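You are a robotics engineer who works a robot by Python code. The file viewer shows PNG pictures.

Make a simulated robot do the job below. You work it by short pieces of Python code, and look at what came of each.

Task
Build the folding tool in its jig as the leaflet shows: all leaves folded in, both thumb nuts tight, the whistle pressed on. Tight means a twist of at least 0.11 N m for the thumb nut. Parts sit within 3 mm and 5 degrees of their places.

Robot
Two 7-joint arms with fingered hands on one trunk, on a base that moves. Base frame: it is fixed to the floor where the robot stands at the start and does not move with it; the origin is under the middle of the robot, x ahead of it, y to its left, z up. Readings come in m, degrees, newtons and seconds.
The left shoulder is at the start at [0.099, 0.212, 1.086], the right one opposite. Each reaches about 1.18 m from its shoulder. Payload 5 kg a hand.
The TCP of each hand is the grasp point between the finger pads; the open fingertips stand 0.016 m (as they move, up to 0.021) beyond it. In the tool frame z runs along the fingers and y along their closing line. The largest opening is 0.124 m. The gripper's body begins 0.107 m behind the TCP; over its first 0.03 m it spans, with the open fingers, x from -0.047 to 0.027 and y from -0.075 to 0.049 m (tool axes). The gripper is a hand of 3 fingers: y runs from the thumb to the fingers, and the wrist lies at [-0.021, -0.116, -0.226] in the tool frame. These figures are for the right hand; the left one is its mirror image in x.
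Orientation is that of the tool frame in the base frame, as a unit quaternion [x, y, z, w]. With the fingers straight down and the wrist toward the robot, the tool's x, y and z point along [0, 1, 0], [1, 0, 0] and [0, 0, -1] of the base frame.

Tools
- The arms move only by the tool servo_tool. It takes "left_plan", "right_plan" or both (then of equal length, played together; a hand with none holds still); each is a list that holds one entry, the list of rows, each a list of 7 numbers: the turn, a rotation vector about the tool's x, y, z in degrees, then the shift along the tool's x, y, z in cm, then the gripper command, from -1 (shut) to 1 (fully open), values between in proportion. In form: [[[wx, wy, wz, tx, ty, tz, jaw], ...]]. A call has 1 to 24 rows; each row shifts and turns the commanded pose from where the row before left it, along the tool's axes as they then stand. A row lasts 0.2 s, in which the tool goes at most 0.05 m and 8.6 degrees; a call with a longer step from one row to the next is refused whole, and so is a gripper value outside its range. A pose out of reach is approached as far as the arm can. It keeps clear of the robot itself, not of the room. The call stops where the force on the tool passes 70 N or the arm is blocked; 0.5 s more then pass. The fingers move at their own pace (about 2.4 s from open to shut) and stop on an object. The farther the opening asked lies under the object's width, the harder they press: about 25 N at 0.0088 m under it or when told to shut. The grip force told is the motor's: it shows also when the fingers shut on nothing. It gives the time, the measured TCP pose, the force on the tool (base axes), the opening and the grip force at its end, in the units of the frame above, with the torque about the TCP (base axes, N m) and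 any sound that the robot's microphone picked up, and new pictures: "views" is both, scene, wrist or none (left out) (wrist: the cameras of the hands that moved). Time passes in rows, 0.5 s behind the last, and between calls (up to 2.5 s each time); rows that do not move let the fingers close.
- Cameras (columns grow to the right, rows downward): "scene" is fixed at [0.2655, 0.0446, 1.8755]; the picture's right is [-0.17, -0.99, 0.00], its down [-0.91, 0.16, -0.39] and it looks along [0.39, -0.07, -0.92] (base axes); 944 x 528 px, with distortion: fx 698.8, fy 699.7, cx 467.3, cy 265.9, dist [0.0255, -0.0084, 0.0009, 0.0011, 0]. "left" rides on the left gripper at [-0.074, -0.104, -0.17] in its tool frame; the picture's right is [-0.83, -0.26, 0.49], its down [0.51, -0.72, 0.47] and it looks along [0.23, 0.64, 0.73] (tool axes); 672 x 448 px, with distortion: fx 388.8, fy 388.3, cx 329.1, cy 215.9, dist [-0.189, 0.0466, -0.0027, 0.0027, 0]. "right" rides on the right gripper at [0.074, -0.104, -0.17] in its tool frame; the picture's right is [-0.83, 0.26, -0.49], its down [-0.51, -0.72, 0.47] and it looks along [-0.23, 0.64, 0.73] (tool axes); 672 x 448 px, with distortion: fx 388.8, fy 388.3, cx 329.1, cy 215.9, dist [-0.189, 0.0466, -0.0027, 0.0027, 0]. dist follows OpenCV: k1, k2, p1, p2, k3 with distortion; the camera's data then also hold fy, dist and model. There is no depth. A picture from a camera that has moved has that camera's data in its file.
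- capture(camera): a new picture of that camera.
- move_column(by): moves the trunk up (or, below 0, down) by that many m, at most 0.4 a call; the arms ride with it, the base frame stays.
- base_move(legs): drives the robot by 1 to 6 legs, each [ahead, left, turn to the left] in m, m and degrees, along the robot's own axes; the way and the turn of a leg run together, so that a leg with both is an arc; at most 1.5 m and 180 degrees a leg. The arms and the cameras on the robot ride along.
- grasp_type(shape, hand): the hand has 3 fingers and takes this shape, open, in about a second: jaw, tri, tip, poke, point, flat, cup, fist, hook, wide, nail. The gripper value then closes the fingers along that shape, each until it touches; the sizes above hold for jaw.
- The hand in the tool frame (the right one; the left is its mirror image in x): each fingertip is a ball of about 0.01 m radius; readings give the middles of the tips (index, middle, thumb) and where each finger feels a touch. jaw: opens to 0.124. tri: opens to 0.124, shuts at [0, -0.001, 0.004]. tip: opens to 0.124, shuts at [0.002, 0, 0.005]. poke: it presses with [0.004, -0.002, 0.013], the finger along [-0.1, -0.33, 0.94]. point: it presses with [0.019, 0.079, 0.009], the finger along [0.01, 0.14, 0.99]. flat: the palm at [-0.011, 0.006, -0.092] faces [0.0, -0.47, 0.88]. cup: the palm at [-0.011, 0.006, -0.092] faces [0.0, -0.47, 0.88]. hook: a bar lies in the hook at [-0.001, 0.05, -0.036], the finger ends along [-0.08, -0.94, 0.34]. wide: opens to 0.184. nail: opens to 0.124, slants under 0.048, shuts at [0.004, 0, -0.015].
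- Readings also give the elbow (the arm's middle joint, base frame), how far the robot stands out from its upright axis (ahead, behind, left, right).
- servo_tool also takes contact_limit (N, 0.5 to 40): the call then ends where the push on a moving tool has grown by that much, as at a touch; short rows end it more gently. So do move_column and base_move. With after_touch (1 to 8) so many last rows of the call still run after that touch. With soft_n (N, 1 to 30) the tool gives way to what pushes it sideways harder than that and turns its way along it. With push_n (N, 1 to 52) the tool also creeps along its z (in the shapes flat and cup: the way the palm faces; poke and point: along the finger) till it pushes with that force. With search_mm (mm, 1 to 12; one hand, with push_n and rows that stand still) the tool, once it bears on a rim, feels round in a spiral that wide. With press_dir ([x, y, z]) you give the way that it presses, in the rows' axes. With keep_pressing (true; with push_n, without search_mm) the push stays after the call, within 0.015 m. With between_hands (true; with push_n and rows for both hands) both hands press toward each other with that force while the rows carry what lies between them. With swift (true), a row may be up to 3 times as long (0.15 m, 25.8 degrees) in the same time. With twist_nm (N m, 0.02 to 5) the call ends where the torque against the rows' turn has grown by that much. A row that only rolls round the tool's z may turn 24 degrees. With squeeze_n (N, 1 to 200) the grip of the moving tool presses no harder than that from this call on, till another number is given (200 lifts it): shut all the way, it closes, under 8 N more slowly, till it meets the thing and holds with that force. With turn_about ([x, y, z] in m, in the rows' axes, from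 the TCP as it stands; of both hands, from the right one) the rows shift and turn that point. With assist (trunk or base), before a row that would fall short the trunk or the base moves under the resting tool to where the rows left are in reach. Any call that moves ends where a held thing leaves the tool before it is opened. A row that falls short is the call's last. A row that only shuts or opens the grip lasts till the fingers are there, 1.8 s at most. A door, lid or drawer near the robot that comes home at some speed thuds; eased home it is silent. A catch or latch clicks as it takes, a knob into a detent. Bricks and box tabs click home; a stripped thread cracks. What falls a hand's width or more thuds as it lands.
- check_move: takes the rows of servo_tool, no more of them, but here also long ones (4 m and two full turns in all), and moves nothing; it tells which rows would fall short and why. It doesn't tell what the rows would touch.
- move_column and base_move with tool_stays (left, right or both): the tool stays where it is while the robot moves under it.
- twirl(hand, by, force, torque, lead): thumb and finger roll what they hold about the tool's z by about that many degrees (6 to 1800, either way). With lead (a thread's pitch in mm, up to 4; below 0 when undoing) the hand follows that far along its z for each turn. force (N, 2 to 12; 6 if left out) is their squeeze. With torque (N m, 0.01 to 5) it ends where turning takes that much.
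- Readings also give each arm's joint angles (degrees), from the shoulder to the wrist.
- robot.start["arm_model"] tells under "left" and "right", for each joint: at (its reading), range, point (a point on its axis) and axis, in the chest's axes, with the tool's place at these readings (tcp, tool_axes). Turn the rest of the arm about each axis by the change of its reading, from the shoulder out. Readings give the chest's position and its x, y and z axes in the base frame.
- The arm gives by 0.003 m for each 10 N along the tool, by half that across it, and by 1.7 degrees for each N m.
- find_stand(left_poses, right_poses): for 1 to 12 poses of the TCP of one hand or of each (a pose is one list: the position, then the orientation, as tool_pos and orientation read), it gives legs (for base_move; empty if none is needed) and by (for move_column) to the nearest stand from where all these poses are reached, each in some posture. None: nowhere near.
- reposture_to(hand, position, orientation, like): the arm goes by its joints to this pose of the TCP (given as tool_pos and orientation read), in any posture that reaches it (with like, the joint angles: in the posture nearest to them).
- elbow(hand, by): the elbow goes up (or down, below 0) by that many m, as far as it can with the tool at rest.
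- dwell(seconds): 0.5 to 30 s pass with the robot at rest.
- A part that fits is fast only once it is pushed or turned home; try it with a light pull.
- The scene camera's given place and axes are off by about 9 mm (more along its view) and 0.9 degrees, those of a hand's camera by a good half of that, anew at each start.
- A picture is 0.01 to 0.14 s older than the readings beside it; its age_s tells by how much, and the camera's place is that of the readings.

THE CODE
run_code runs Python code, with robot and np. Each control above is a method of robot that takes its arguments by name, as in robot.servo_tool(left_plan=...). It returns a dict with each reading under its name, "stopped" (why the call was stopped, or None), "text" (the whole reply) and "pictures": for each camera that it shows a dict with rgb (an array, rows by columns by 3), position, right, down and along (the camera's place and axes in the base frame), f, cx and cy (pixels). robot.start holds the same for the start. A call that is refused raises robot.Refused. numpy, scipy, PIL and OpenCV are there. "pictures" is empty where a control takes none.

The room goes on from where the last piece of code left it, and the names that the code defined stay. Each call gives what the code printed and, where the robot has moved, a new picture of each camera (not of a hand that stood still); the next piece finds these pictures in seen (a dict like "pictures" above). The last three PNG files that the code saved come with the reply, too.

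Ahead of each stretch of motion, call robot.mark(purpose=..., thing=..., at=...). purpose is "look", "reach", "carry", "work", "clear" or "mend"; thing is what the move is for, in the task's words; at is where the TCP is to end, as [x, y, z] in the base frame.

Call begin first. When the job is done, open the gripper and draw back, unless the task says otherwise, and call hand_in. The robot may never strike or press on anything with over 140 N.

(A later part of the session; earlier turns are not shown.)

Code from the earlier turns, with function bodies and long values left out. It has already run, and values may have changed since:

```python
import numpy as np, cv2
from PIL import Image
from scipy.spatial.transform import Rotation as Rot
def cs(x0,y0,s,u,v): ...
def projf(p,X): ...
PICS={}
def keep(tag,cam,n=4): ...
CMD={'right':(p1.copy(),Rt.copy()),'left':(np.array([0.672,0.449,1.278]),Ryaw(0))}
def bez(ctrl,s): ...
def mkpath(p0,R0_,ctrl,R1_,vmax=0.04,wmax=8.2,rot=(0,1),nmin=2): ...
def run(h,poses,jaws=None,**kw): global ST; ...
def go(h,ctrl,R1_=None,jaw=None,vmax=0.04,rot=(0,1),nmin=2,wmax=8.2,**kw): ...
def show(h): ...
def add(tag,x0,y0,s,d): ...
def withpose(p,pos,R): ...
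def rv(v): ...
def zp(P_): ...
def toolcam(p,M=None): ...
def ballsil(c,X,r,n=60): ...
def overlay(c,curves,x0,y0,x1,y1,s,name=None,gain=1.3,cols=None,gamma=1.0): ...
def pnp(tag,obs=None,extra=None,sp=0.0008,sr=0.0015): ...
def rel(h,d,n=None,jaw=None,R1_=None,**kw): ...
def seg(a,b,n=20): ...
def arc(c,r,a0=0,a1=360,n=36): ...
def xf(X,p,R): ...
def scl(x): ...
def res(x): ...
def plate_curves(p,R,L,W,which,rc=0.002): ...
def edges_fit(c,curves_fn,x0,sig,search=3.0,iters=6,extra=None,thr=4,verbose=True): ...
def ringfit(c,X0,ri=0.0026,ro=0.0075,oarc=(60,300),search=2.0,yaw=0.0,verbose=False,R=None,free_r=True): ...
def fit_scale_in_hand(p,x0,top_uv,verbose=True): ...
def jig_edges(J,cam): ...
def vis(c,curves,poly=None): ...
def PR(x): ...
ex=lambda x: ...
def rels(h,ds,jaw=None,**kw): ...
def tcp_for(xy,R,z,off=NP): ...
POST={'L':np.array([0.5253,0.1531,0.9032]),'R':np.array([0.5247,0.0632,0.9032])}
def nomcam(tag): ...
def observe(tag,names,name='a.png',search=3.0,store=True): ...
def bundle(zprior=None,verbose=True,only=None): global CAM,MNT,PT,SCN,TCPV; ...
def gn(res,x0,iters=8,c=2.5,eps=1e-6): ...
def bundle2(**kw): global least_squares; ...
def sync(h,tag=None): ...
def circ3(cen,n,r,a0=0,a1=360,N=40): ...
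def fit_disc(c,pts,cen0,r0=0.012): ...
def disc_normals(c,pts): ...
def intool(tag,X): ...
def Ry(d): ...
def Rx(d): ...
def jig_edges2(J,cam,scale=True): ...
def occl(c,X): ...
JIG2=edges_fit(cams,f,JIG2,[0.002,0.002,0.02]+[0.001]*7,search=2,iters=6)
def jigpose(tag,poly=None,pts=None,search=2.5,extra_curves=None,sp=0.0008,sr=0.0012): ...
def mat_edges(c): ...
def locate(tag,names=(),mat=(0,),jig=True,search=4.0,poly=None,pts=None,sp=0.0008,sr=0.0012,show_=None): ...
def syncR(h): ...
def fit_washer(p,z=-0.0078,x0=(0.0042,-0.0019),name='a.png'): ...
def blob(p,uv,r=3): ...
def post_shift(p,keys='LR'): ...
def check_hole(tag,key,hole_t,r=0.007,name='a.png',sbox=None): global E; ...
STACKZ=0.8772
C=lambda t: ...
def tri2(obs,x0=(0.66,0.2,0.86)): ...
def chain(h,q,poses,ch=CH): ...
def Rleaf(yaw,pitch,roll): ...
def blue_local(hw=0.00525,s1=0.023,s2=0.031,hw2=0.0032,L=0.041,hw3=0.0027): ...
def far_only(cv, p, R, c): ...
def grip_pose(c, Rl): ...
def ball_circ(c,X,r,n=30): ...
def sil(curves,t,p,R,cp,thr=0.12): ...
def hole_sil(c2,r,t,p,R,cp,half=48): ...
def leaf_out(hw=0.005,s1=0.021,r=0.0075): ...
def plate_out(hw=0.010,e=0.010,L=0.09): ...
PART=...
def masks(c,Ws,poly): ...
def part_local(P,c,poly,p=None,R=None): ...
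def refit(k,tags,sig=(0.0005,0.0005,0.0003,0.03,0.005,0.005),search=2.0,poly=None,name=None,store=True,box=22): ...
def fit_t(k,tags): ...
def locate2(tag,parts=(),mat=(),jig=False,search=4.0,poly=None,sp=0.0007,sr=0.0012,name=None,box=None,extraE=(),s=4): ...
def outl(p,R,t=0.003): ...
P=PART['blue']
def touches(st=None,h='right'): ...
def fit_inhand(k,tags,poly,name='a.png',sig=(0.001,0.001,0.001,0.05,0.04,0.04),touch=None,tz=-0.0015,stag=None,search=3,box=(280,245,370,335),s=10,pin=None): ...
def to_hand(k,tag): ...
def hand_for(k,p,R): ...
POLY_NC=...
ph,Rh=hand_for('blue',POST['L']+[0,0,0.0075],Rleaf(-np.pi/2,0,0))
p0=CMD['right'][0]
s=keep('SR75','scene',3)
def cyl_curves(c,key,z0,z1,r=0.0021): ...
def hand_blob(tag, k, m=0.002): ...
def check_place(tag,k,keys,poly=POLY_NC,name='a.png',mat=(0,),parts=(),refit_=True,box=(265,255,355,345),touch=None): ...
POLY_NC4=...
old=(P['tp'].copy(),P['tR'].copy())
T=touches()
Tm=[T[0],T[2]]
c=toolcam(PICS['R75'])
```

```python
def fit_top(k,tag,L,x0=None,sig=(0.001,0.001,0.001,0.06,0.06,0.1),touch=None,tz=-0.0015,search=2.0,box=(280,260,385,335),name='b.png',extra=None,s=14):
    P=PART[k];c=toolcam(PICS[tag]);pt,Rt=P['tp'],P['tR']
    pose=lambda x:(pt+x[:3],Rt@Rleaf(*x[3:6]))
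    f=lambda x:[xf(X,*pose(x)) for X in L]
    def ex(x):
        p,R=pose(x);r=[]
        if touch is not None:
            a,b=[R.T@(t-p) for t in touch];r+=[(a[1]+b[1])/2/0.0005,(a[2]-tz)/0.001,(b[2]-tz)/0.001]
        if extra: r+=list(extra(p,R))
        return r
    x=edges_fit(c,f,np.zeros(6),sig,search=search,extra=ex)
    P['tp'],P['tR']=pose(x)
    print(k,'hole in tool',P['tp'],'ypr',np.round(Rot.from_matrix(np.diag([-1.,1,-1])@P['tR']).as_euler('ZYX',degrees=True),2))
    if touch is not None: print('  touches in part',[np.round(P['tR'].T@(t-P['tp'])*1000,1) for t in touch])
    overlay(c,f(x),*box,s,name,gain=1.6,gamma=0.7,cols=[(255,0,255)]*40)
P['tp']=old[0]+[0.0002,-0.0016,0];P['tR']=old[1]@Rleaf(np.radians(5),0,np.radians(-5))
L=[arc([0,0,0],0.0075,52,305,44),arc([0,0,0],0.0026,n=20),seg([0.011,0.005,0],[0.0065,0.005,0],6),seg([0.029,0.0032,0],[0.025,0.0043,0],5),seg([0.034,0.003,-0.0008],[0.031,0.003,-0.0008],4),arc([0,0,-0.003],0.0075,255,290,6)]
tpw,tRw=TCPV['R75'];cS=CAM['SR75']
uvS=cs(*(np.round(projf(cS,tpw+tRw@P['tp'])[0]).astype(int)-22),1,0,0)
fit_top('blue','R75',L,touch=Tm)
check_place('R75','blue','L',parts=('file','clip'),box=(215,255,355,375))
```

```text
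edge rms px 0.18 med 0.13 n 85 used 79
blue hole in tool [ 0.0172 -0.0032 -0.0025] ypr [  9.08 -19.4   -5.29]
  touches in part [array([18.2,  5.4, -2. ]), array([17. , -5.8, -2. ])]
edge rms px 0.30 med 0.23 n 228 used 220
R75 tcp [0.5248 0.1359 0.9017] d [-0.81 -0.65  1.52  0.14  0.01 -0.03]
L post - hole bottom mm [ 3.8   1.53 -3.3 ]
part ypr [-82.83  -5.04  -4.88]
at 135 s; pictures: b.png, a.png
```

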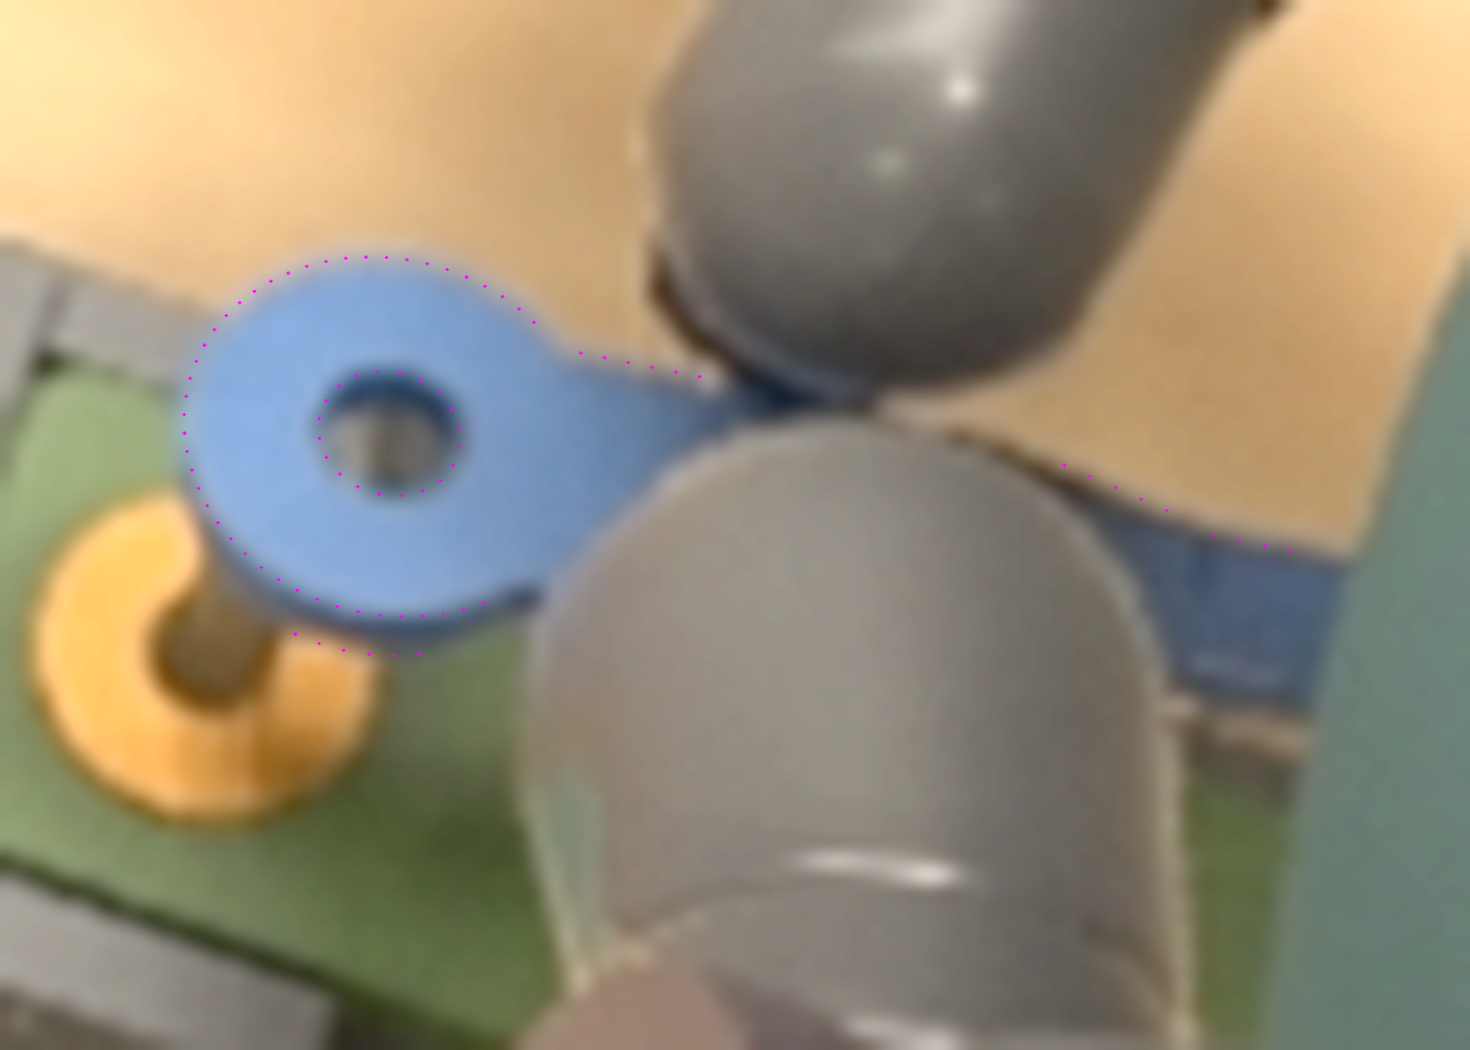

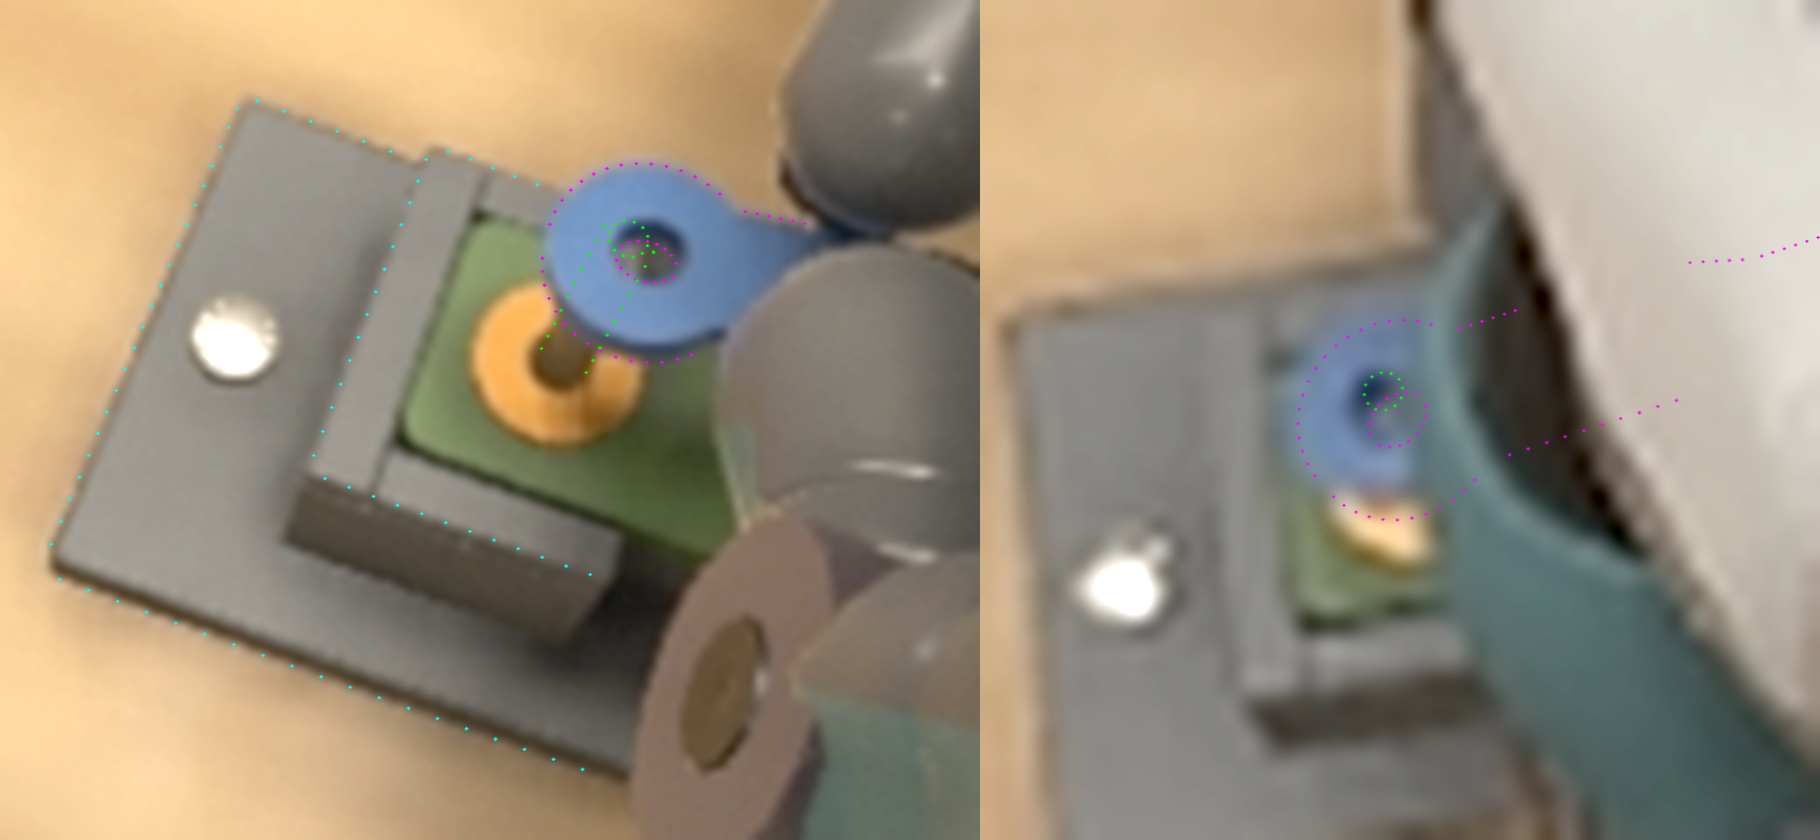

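```python
print(JIG2)
ims=[]
for t in ['SR70','SR75']:
    cS=CAM[t];u,v=np.round(projf(cS,POST['L'])[0]).astype(int)
    cv=[arc(np.r_[POST['L'][:2],0.8772],0.007),arc(POST['L'],0.0015,n=10)]+cyl_curves(cS,'L',0.8772,0.902)+jig_edges2(JIG2,cS)
    if t=='SR75':
        tp,tR=TCPV['R75'];cv=[xf(arc([0,0,0],0.0075),tp+tR@P['tp'],tR@P['tR'])]+cv
    ims.append(overlay(cS,cv,u-24,v-14,u+16,v+26,24,gain=1.3,gamma=0.8))
Image.fromarray(np.hstack(ims)).save('a.png')
```

```text
[0.5255 0.1079 0.0002 0.0804 0.0242 0.8551 0.0619 0.0158 0.8754 0.8512]
at 135 s; pictures: a.png
```

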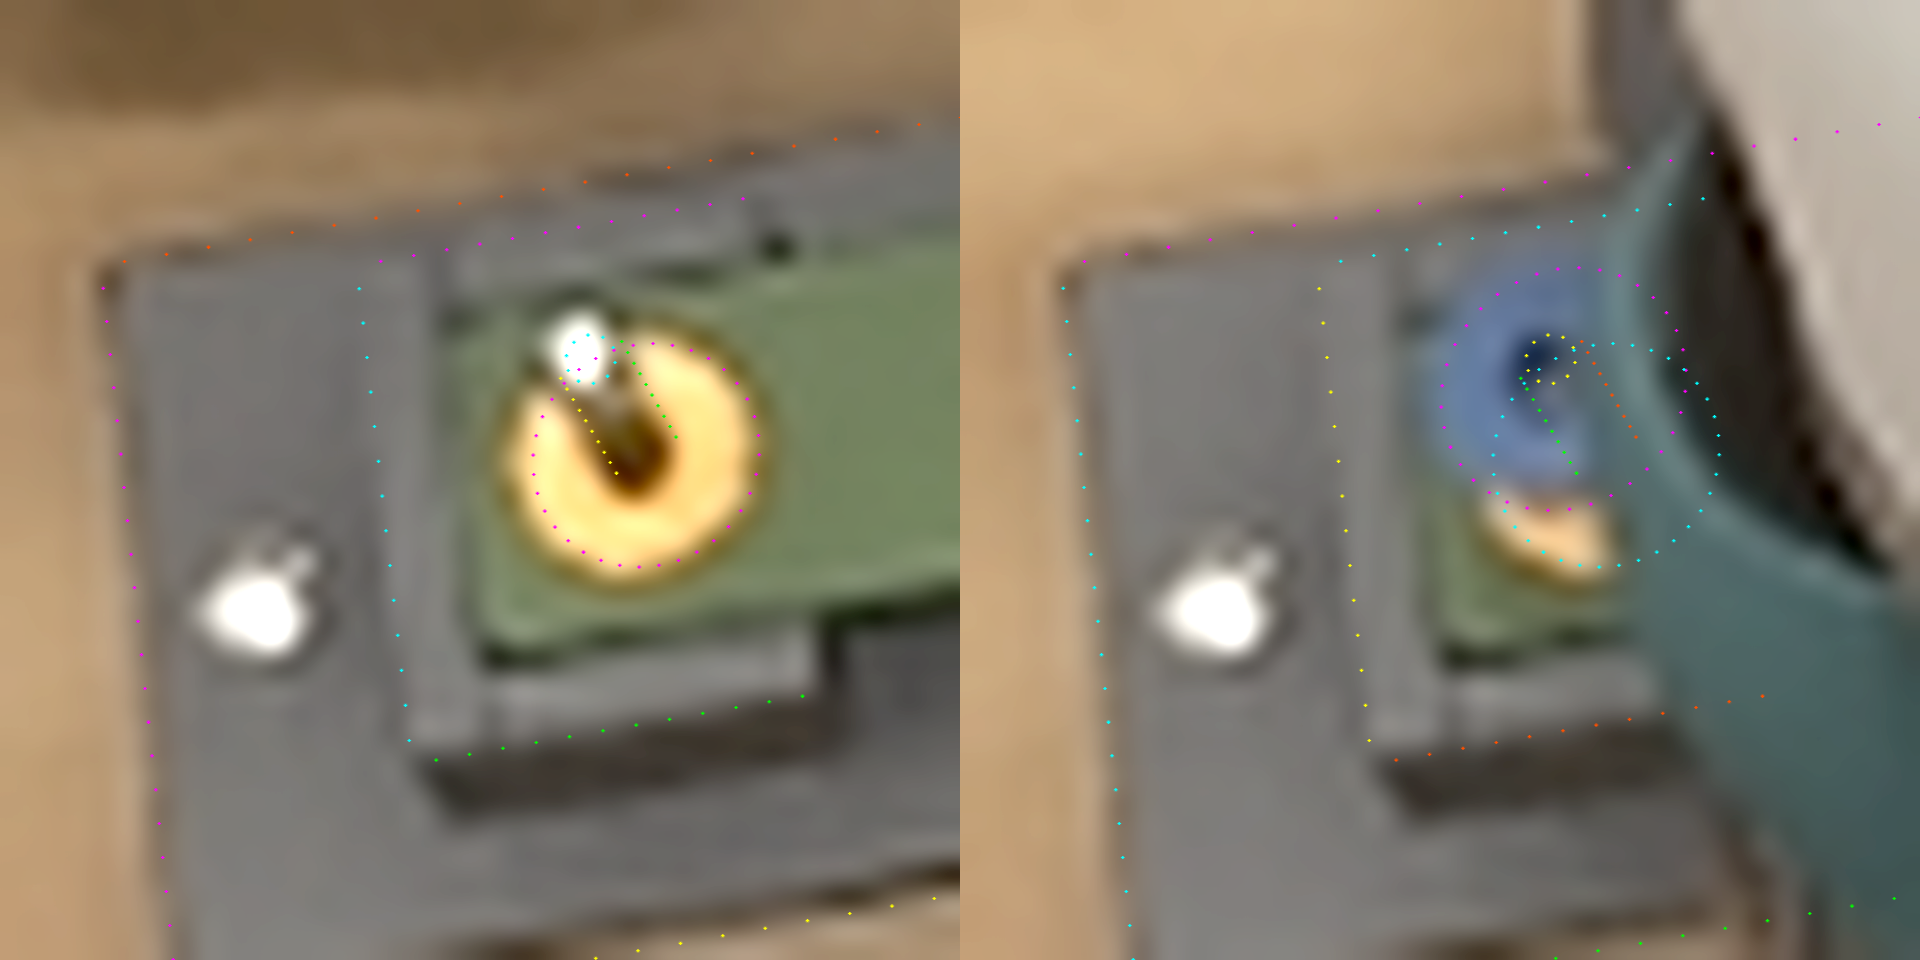

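```python
def correct(k,tag,hole_w,Rt,fs=(0.3,0.7,0.95,1.0),**kw):
    # move so that the part's hole (top centre) gets to hole_w with axes Rt
    P=PART[k];tp,tR=TCPV[tag];CMD['right']=(tp.copy(),tR.copy())
    h0=tp+tR@P['tp'];w=Rot.from_matrix(Rt@(tR@P['tR']).T).as_rotvec();poses=[CMD['right']]
    for f in fs:
        R=rv(w*f)@tR;poses.append((h0+(np.array(hole_w)-h0)*f-R@P['tp'],R))
    return run('right',poses,**kw)
RL=Rleaf(-np.pi/2,0,0)
correct('blue','R75',POST['L']+[-0.0006,0.0002,0.0055],RL)
show('right')
p=keep('R76','right',3);s=keep('SR76','scene',3);CAM['SR76']=withpose(s,*SCN)
T=touches();Tm=[T[0],T[2]]
fit_top('blue','R76',L,touch=Tm,sig=(0.0007,0.0007,0.0005,0.04,0.04,0.06))
check_place('R76','blue','L',parts=(),box=(215,255,355,375))
```

```text
t 136.3 right [0.5271 0.1402 0.8995] -cmd mm [ 0.7  2.4 -0.1] ypr [-8.4  -1.92 19.65] F [-0.3, 0.1, 0.0] T [0.02, 0.02, -0.01] open 0.0041 grip 5.1
   q [97.5, 38.5, -75.2, 129.0, 34.5, -86.0, 98.7] elbow [0.3327, -0.3688, 1.0245] tips [[0.0059, 0.0113, -0.014], [-0.0128, -0.0032, -0.069], [0.0038, -0.013, -0.0172]]
    ['right_touch: [[-0.0005, 0.0041, -0.0069], -, [-0.0002, -0.0061, -0.0067]]', "right joints allow a turn about the tool's z of: [80.0, -70.0]"]
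edge rms px 0.20 med 0.13 n 85 used 83
blue hole in tool [ 0.0171 -0.0031 -0.0023] ypr [  8.62 -20.54  -5.42]
  touches in part [array([18.9,  4.6, -1.7]), array([17.1, -5.4, -2.2])]
edge rms px 0.19 med 0.13 n 125 used 125
R76 tcp [0.5264 0.1393 0.9025] d [-0.69 -0.86  3.03 -0.04 -0.14  0.05]
L post - hole bottom mm [ 0.53 -1.67 -5.13]
part ypr [-90.32  -1.4   -0.49]
at 136 s; pictures: scene, right, b.png, a.png
```

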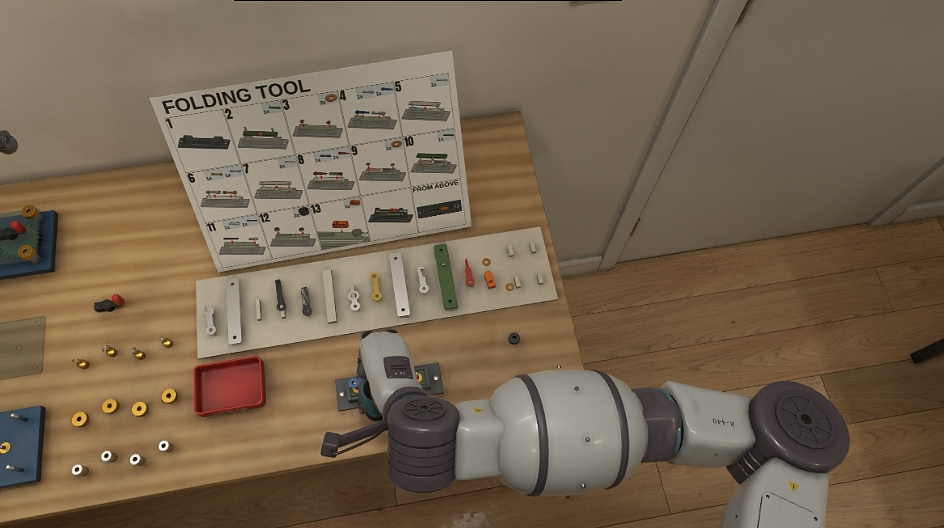

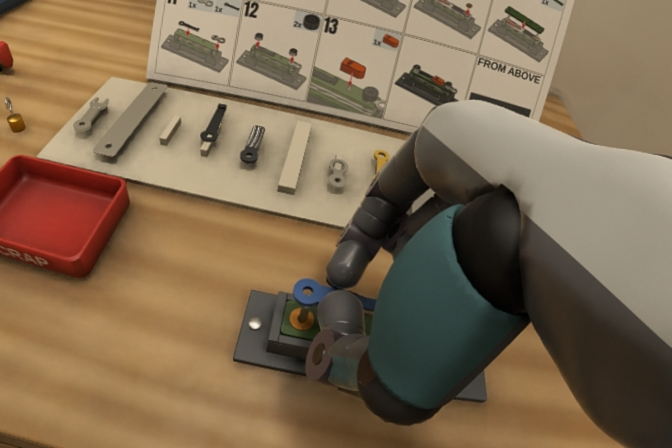

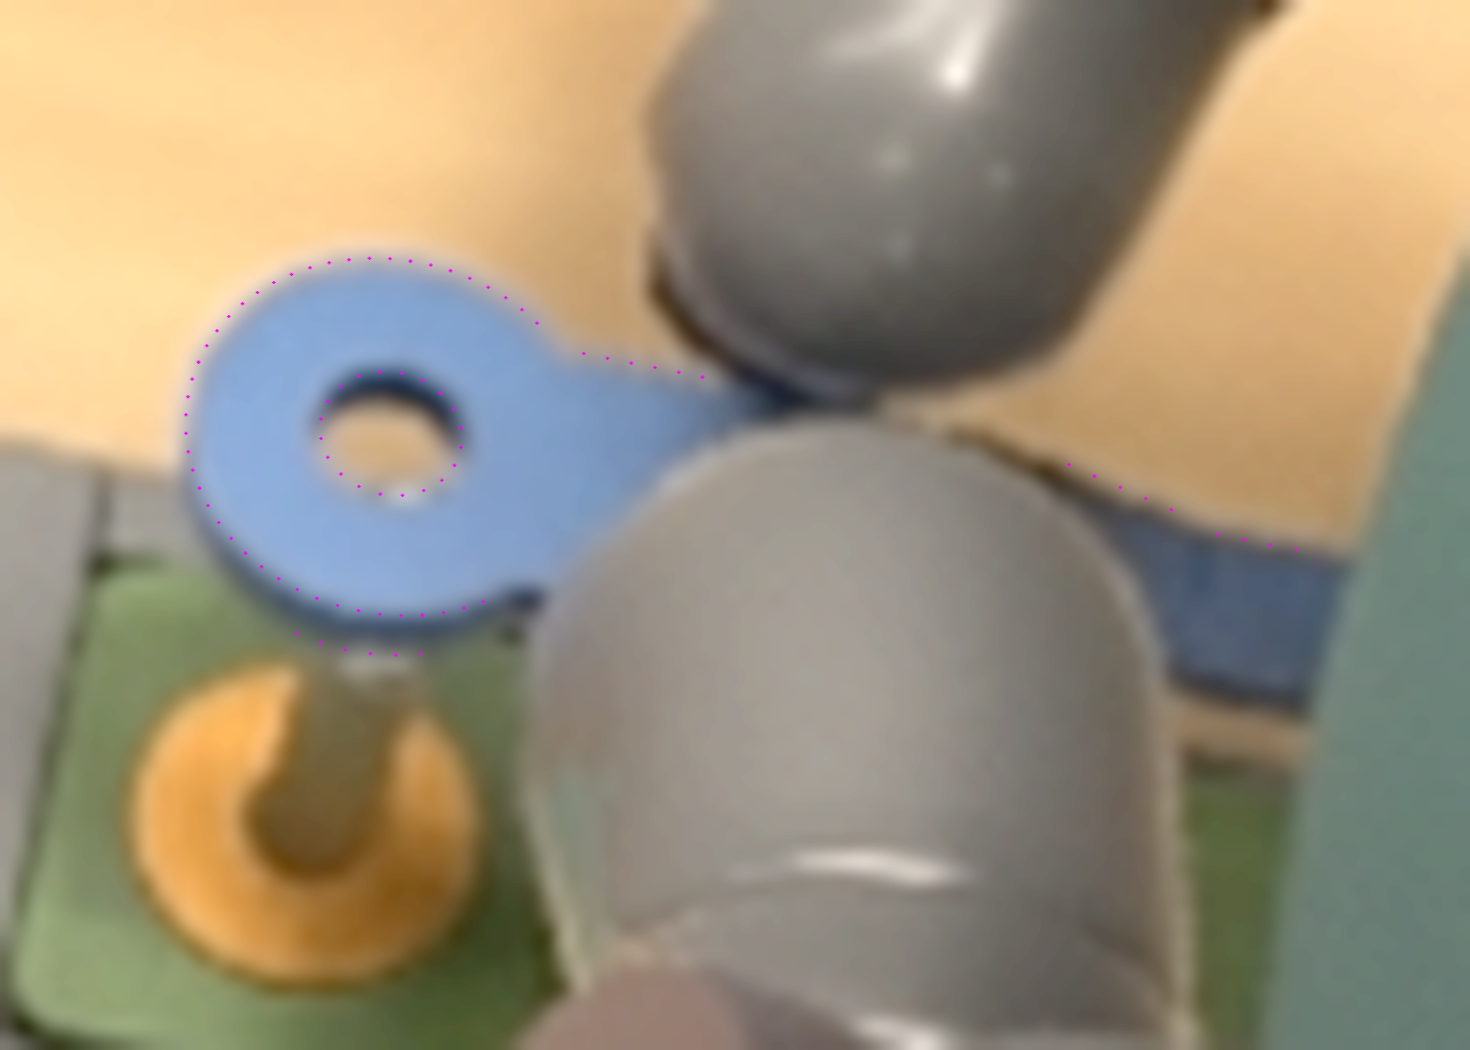

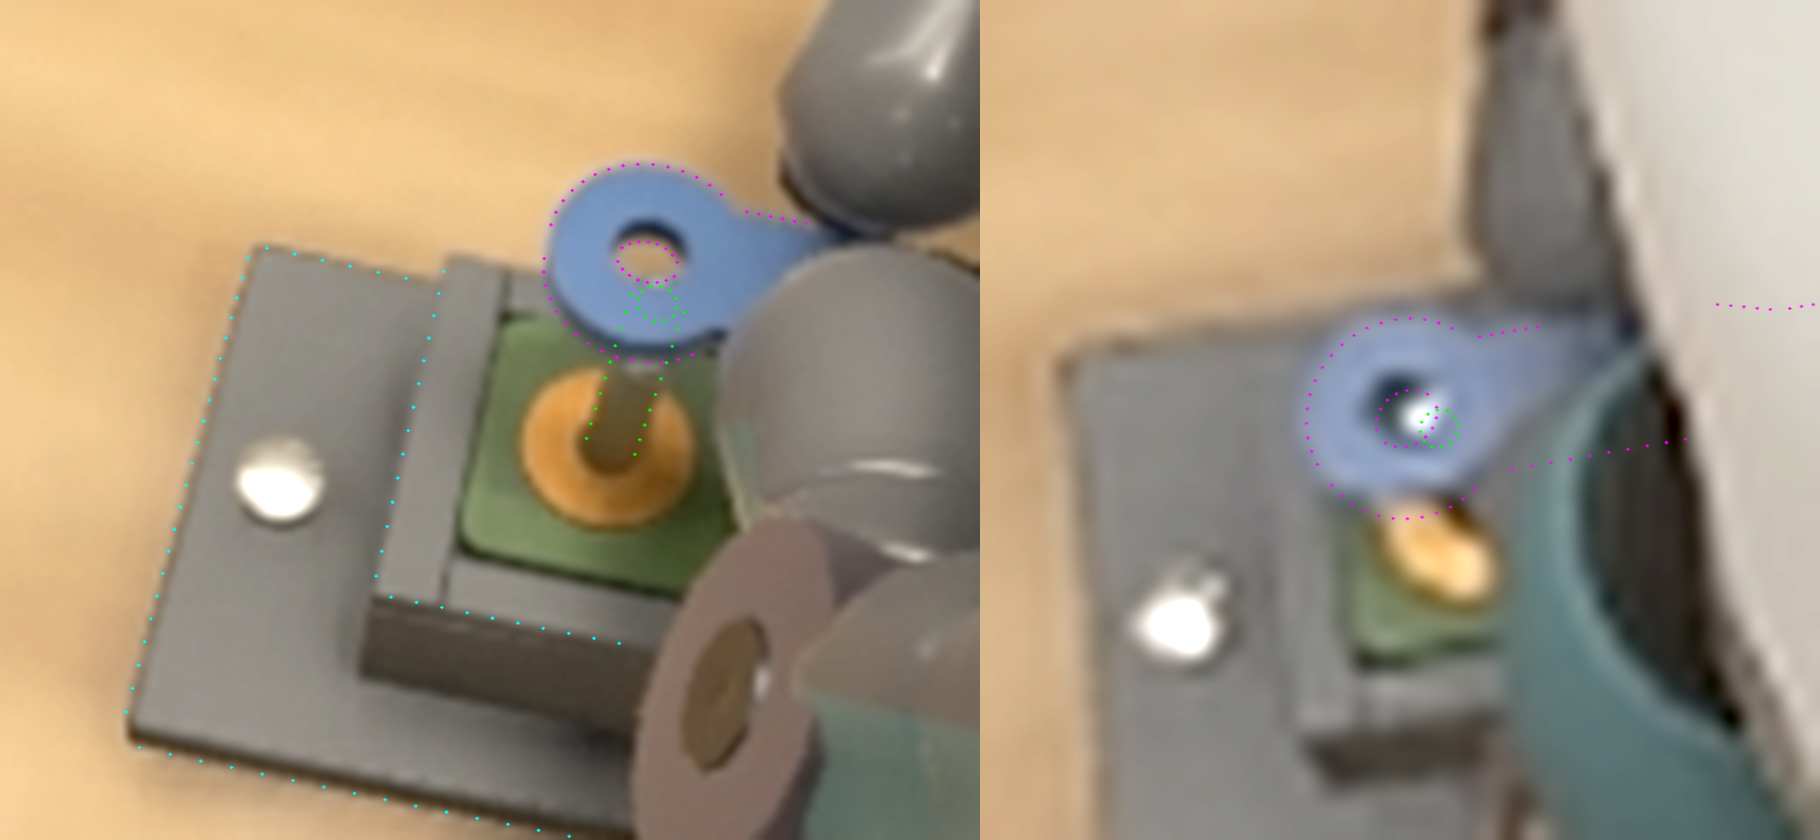

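```python
sync('right','R76');syncR('right')
rels('right',[(0.0002,-0.0005,-0.001),(0.0003,-0.0009,-0.0022),(0.0003,-0.0009,-0.003)])
show('right')
p=keep('R77','right',3);s=keep('SR77','scene',3);CAM['SR77']=withpose(s,*SCN)
check_place('R77','blue','L',parts=(),box=(255,255,355,355))
```

```text
t 137.1 right [0.5287 0.1362 0.8972] -cmd mm [ 2.  -2.2 -2.3] ypr [-8.23 -1.87 19.73] F [-0.9, 0.3, -0.1] T [0.0, 0.02, 0.02] open 0.0041 grip 5.0
   q [97.1, 38.7, -75.3, 128.9, 34.2, -85.6, 98.6] elbow [0.3345, -0.3715, 1.0227] tips [[0.0059, 0.0113, -0.014], [-0.0128, -0.0032, -0.069], [0.0038, -0.013, -0.0172]]
    ['right_touch: [[0.0003, 0.004, -0.0065], -, [-0.0001, -0.0054, -0.0073]]', "right joints allow a turn about the tool's z of: [80.0, -70.0]"]
edge rms px 0.20 med 0.13 n 132 used 132
R77 tcp [0.5271 0.1374 0.8988] d [-1.62  1.17  1.65 -0.01 -0.13 -0.  ]
L post - hole bottom mm [-0.12  0.31 -1.47]
part ypr [-90.19  -1.29  -0.55]
at 137 s; pictures: scene, right, a.png
```

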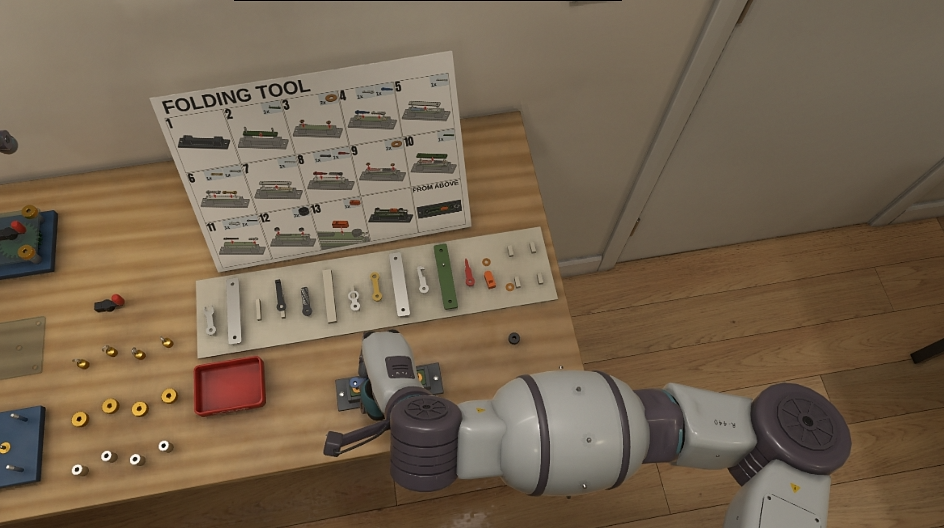

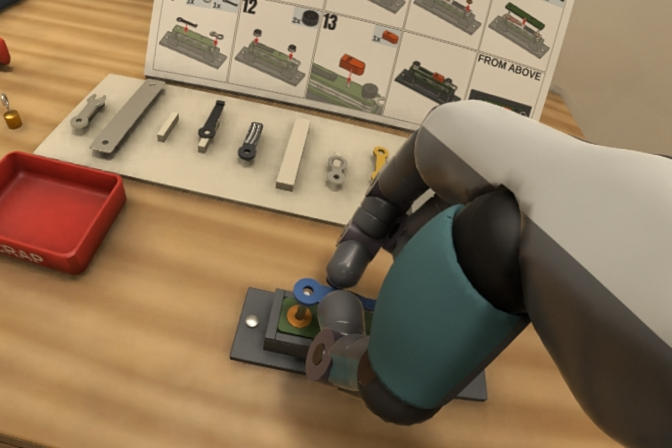

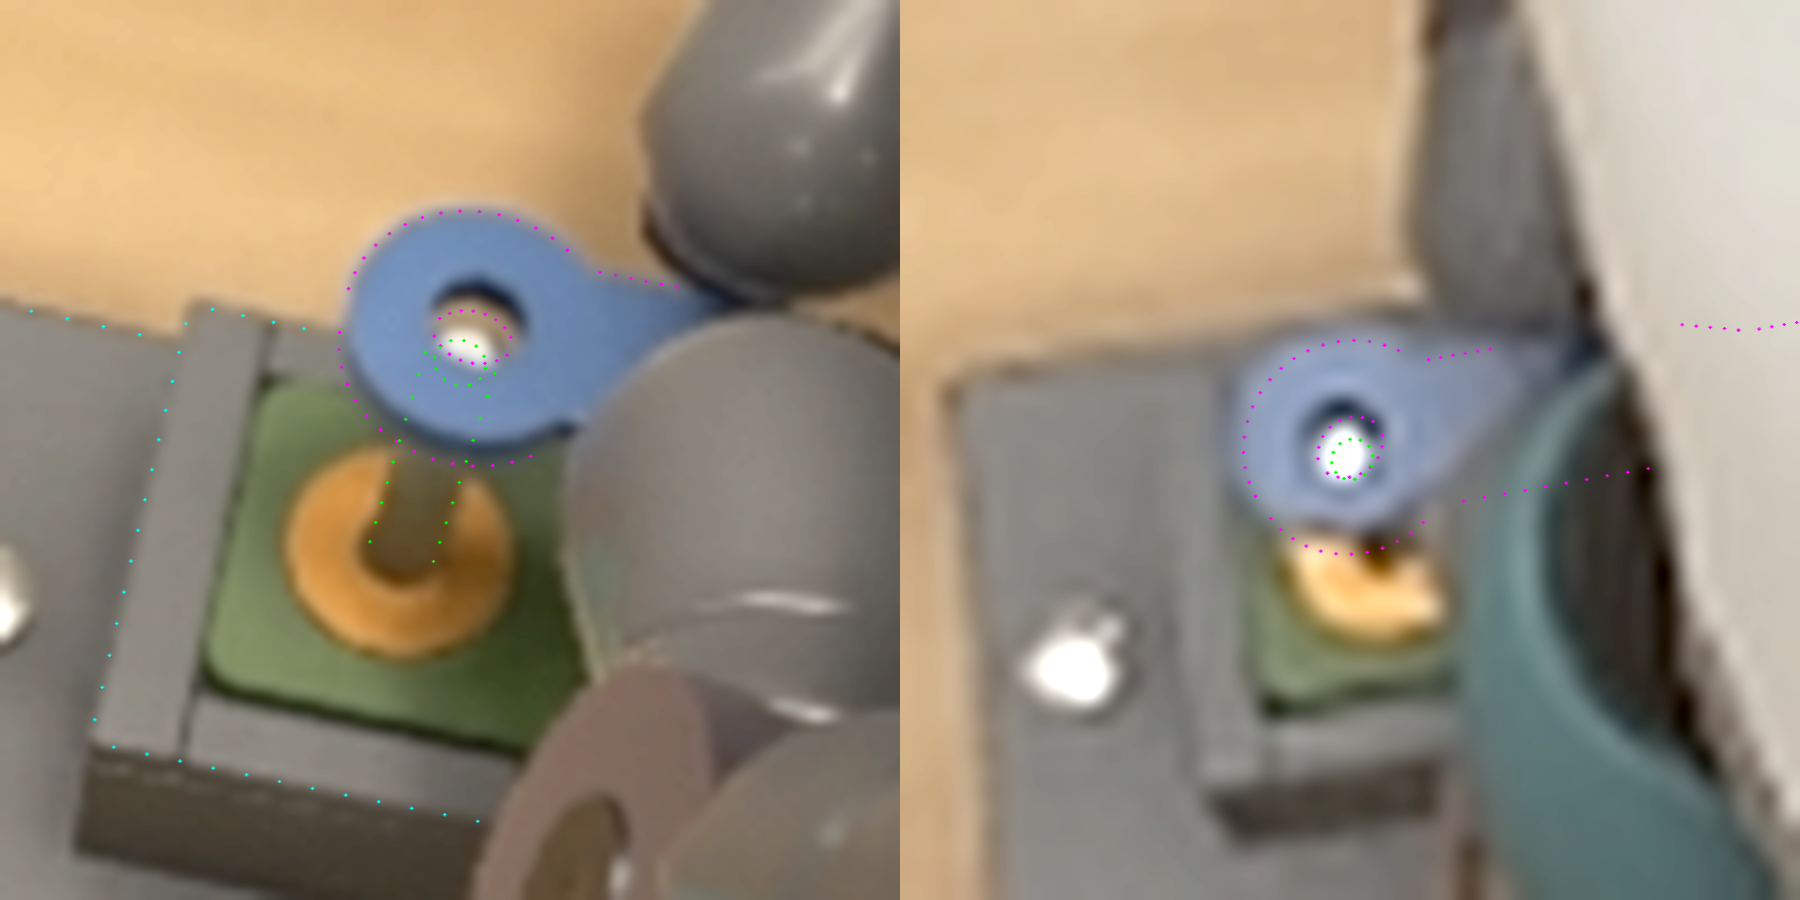

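```python
rels('right',[(0,0,-z/1000) for z in (1,2.2,3.4,4.8,6.5)],contact_limit=3)
show('right')
p=keep('R78','right',3);s=keep('SR78','scene',3);CAM['SR78']=withpose(s,*SCN)
check_place('R78','blue','L',parts=(),box=(255,255,355,355))
```

```text
t 138.6 right [0.5287 0.1389 0.891 ] -cmd mm [ 2.   0.5 -2. ] ypr [-8.34 -2.01 19.75] F [0.2, 0.9, 0.3] T [-0.04, 0.04, 0.03] open 0.0041 grip 5.8
   q [96.8, 38.8, -76.1, 128.7, 33.4, -85.0, 99.0] elbow [0.3268, -0.3733, 1.0255] tips [[0.0059, 0.0113, -0.014], [-0.0128, -0.0032, -0.069], [0.0038, -0.013, -0.0172]]
    ['right_touch: [[-0.0007, 0.0038, -0.0067], -, [0.0003, -0.0062, -0.0066]]', "right joints allow a turn about the tool's z of: [80.0, -70.0]"]
edge rms px 0.19 med 0.12 n 130 used 130
R78 tcp [0.5266 0.1377 0.8925] d [-2.07 -1.15  1.5  -0.03 -0.1   0.03]
L post - hole bottom mm [ 0.32 -0.07  4.89]
part ypr [-90.28  -1.31  -0.42]
at 139 s; pictures: scene, right, a.png
```

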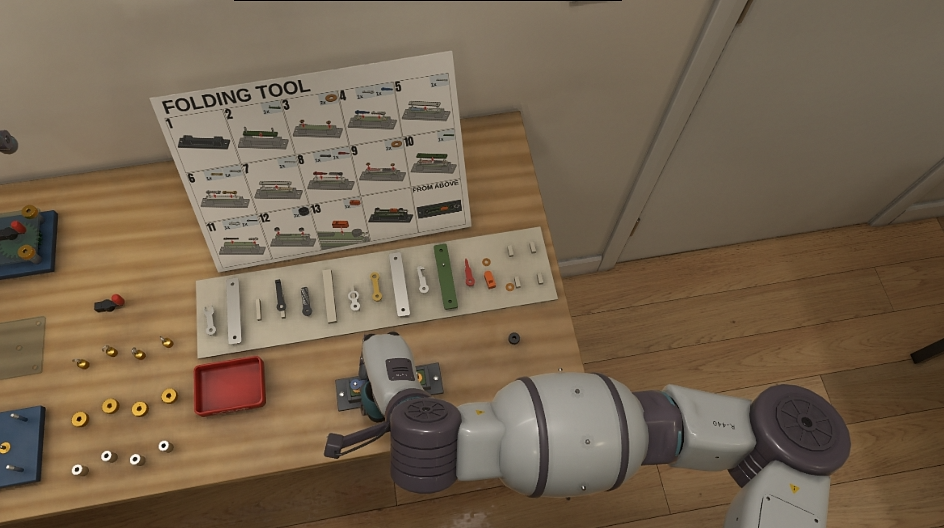

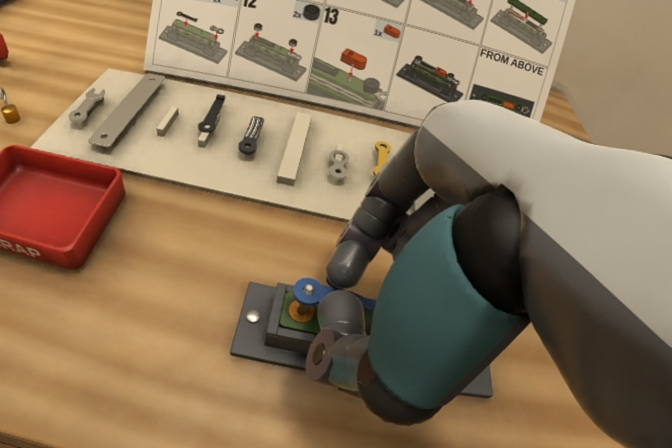

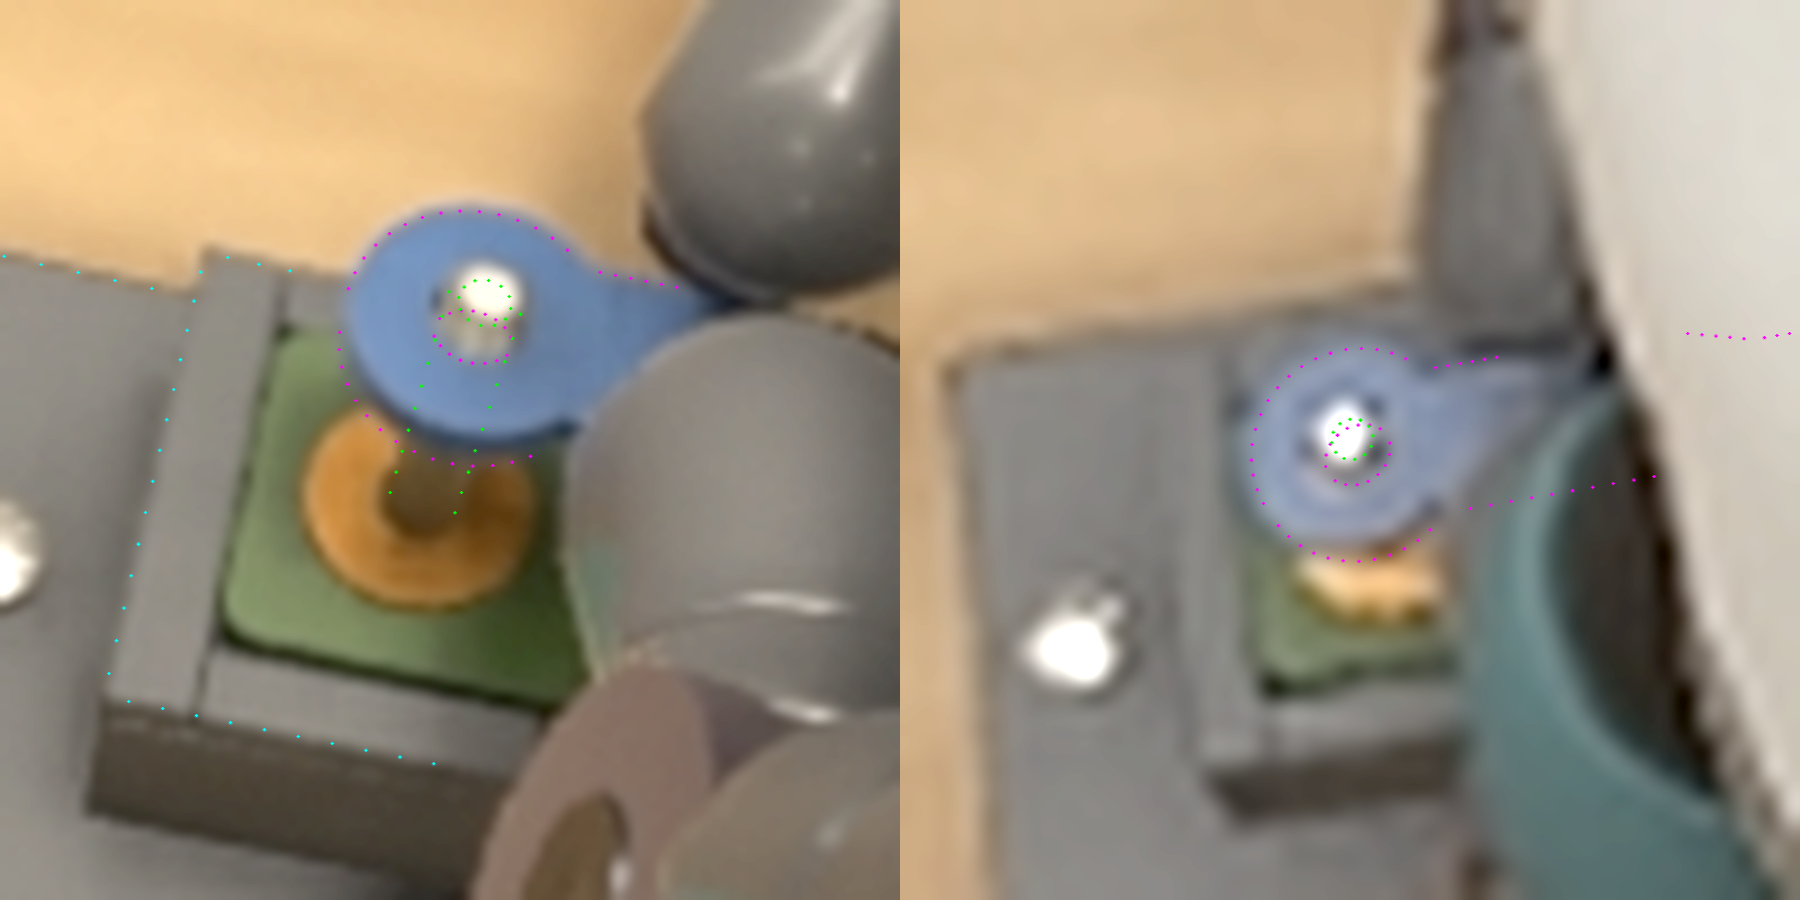

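```python
rels('right',[(0,0,-z/1000) for z in (2,5,8.5,12,15,17,18.4,19.5)],contact_limit=2.5)
show('right')
p=keep('R79','right',3);s=keep('SR79','scene',3);CAM['SR79']=withpose(s,*SCN)
check_place('R79','blue','L',parts=(),box=(255,245,385,345))
```

```text
!! stopped in row 5 (right hand): the force on the tool changed by as much as was asked; the commanded pose now lies on the row's line, as far along as the tool got []
t 140.1 right [0.5271 0.1374 0.8829] -cmd mm [ 0.4 -1.   9.4] ypr [-8.31 -1.85 19.74] F [-0.7, -0.5, -0.2] T [0.04, -0.03, 0.0] open 0.0036 grip 4.7
   q [95.9, 38.8, -76.2, 128.4, 32.5, -84.5, 98.8] elbow [0.3277, -0.3724, 1.0182] tips [[0.0047, 0.0102, -0.0149], [-0.0128, -0.0032, -0.069], [0.0033, -0.0138, -0.0171]]
    ['right_touch: [[0.004, 0.0041, -0.0087], -, [0.0026, -0.0063, -0.0073]]', "right joints allow a turn about the tool's z of: [80.0, -70.0]", "stopped in row 5 (right hand): the force on the tool changed by as much as was asked; the commanded pose now lies on the row's line, as far along as the tool got"]
edge rms px 0.22 med 0.14 n 136 used 136
R79 tcp [0.5267 0.1376 0.8847] d [-0.43  0.25  1.85 -0.07 -0.14  0.06]
L post - hole bottom mm [ 0.29  0.03 12.64]
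part ypr [-90.22  -1.34  -0.55]
at 140 s; pictures: scene, right
```

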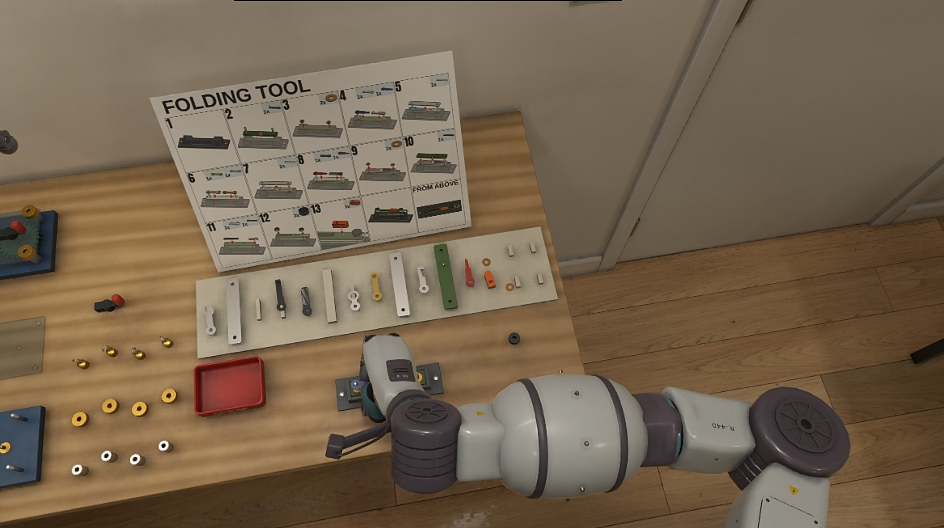

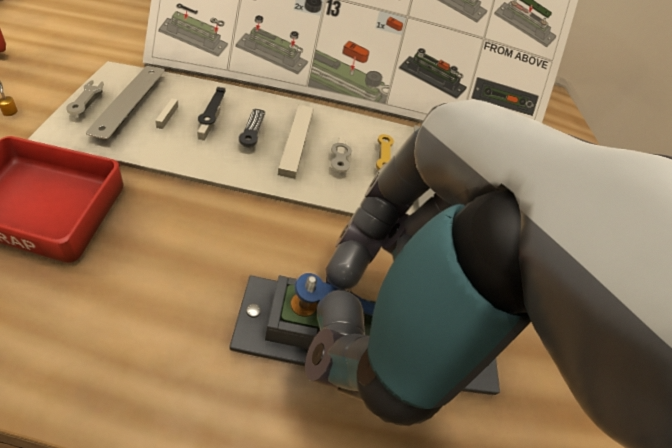

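```python
T=touches();Tm=[T[0],T[2]]
oldp=(P['tp'].copy(),P['tR'].copy())
piv=np.array([0,-0.001,-0.0067]);Rr=P['tR']@Rleaf(0,np.radians(-16),0)@P['tR'].T
P['tp']=piv+Rr@(P['tp']-piv);P['tR']=Rr@P['tR']
L2=[arc([0,0,0],0.0075,52,300,44),seg([0.035,0.003,-0.0008],[0.031,0.003,-0.0008],4),arc([0,0,-0.003],0.0075,215,280,10)]
fit_top('blue','R79',L2,touch=Tm,sig=(0.001,0.001,0.001,0.06,0.1,0.1),search=3,box=(280,250,385,335),s=13)
check_place('R79','blue','L',parts=(),box=(255,245,355,345))
```

```text
edge rms px 0.14 med 0.08 n 58 used 52
blue hole in tool [ 0.0181 -0.0033 -0.0074] ypr [ 8.41 -7.03  2.61]
  touches in part [array([15.1,  5.2, -0.7]), array([14.7, -5.3, -1.6])]
edge rms px 0.21 med 0.14 n 135 used 135
R79 tcp [0.5267 0.1376 0.8848] d [-0.43  0.25  1.85 -0.07 -0.13  0.06]
L post - hole bottom mm [0.41 0.05 7.46]
part ypr [-89.27  12.14   7.52]
at 140 s; pictures: b.png, a.png
```

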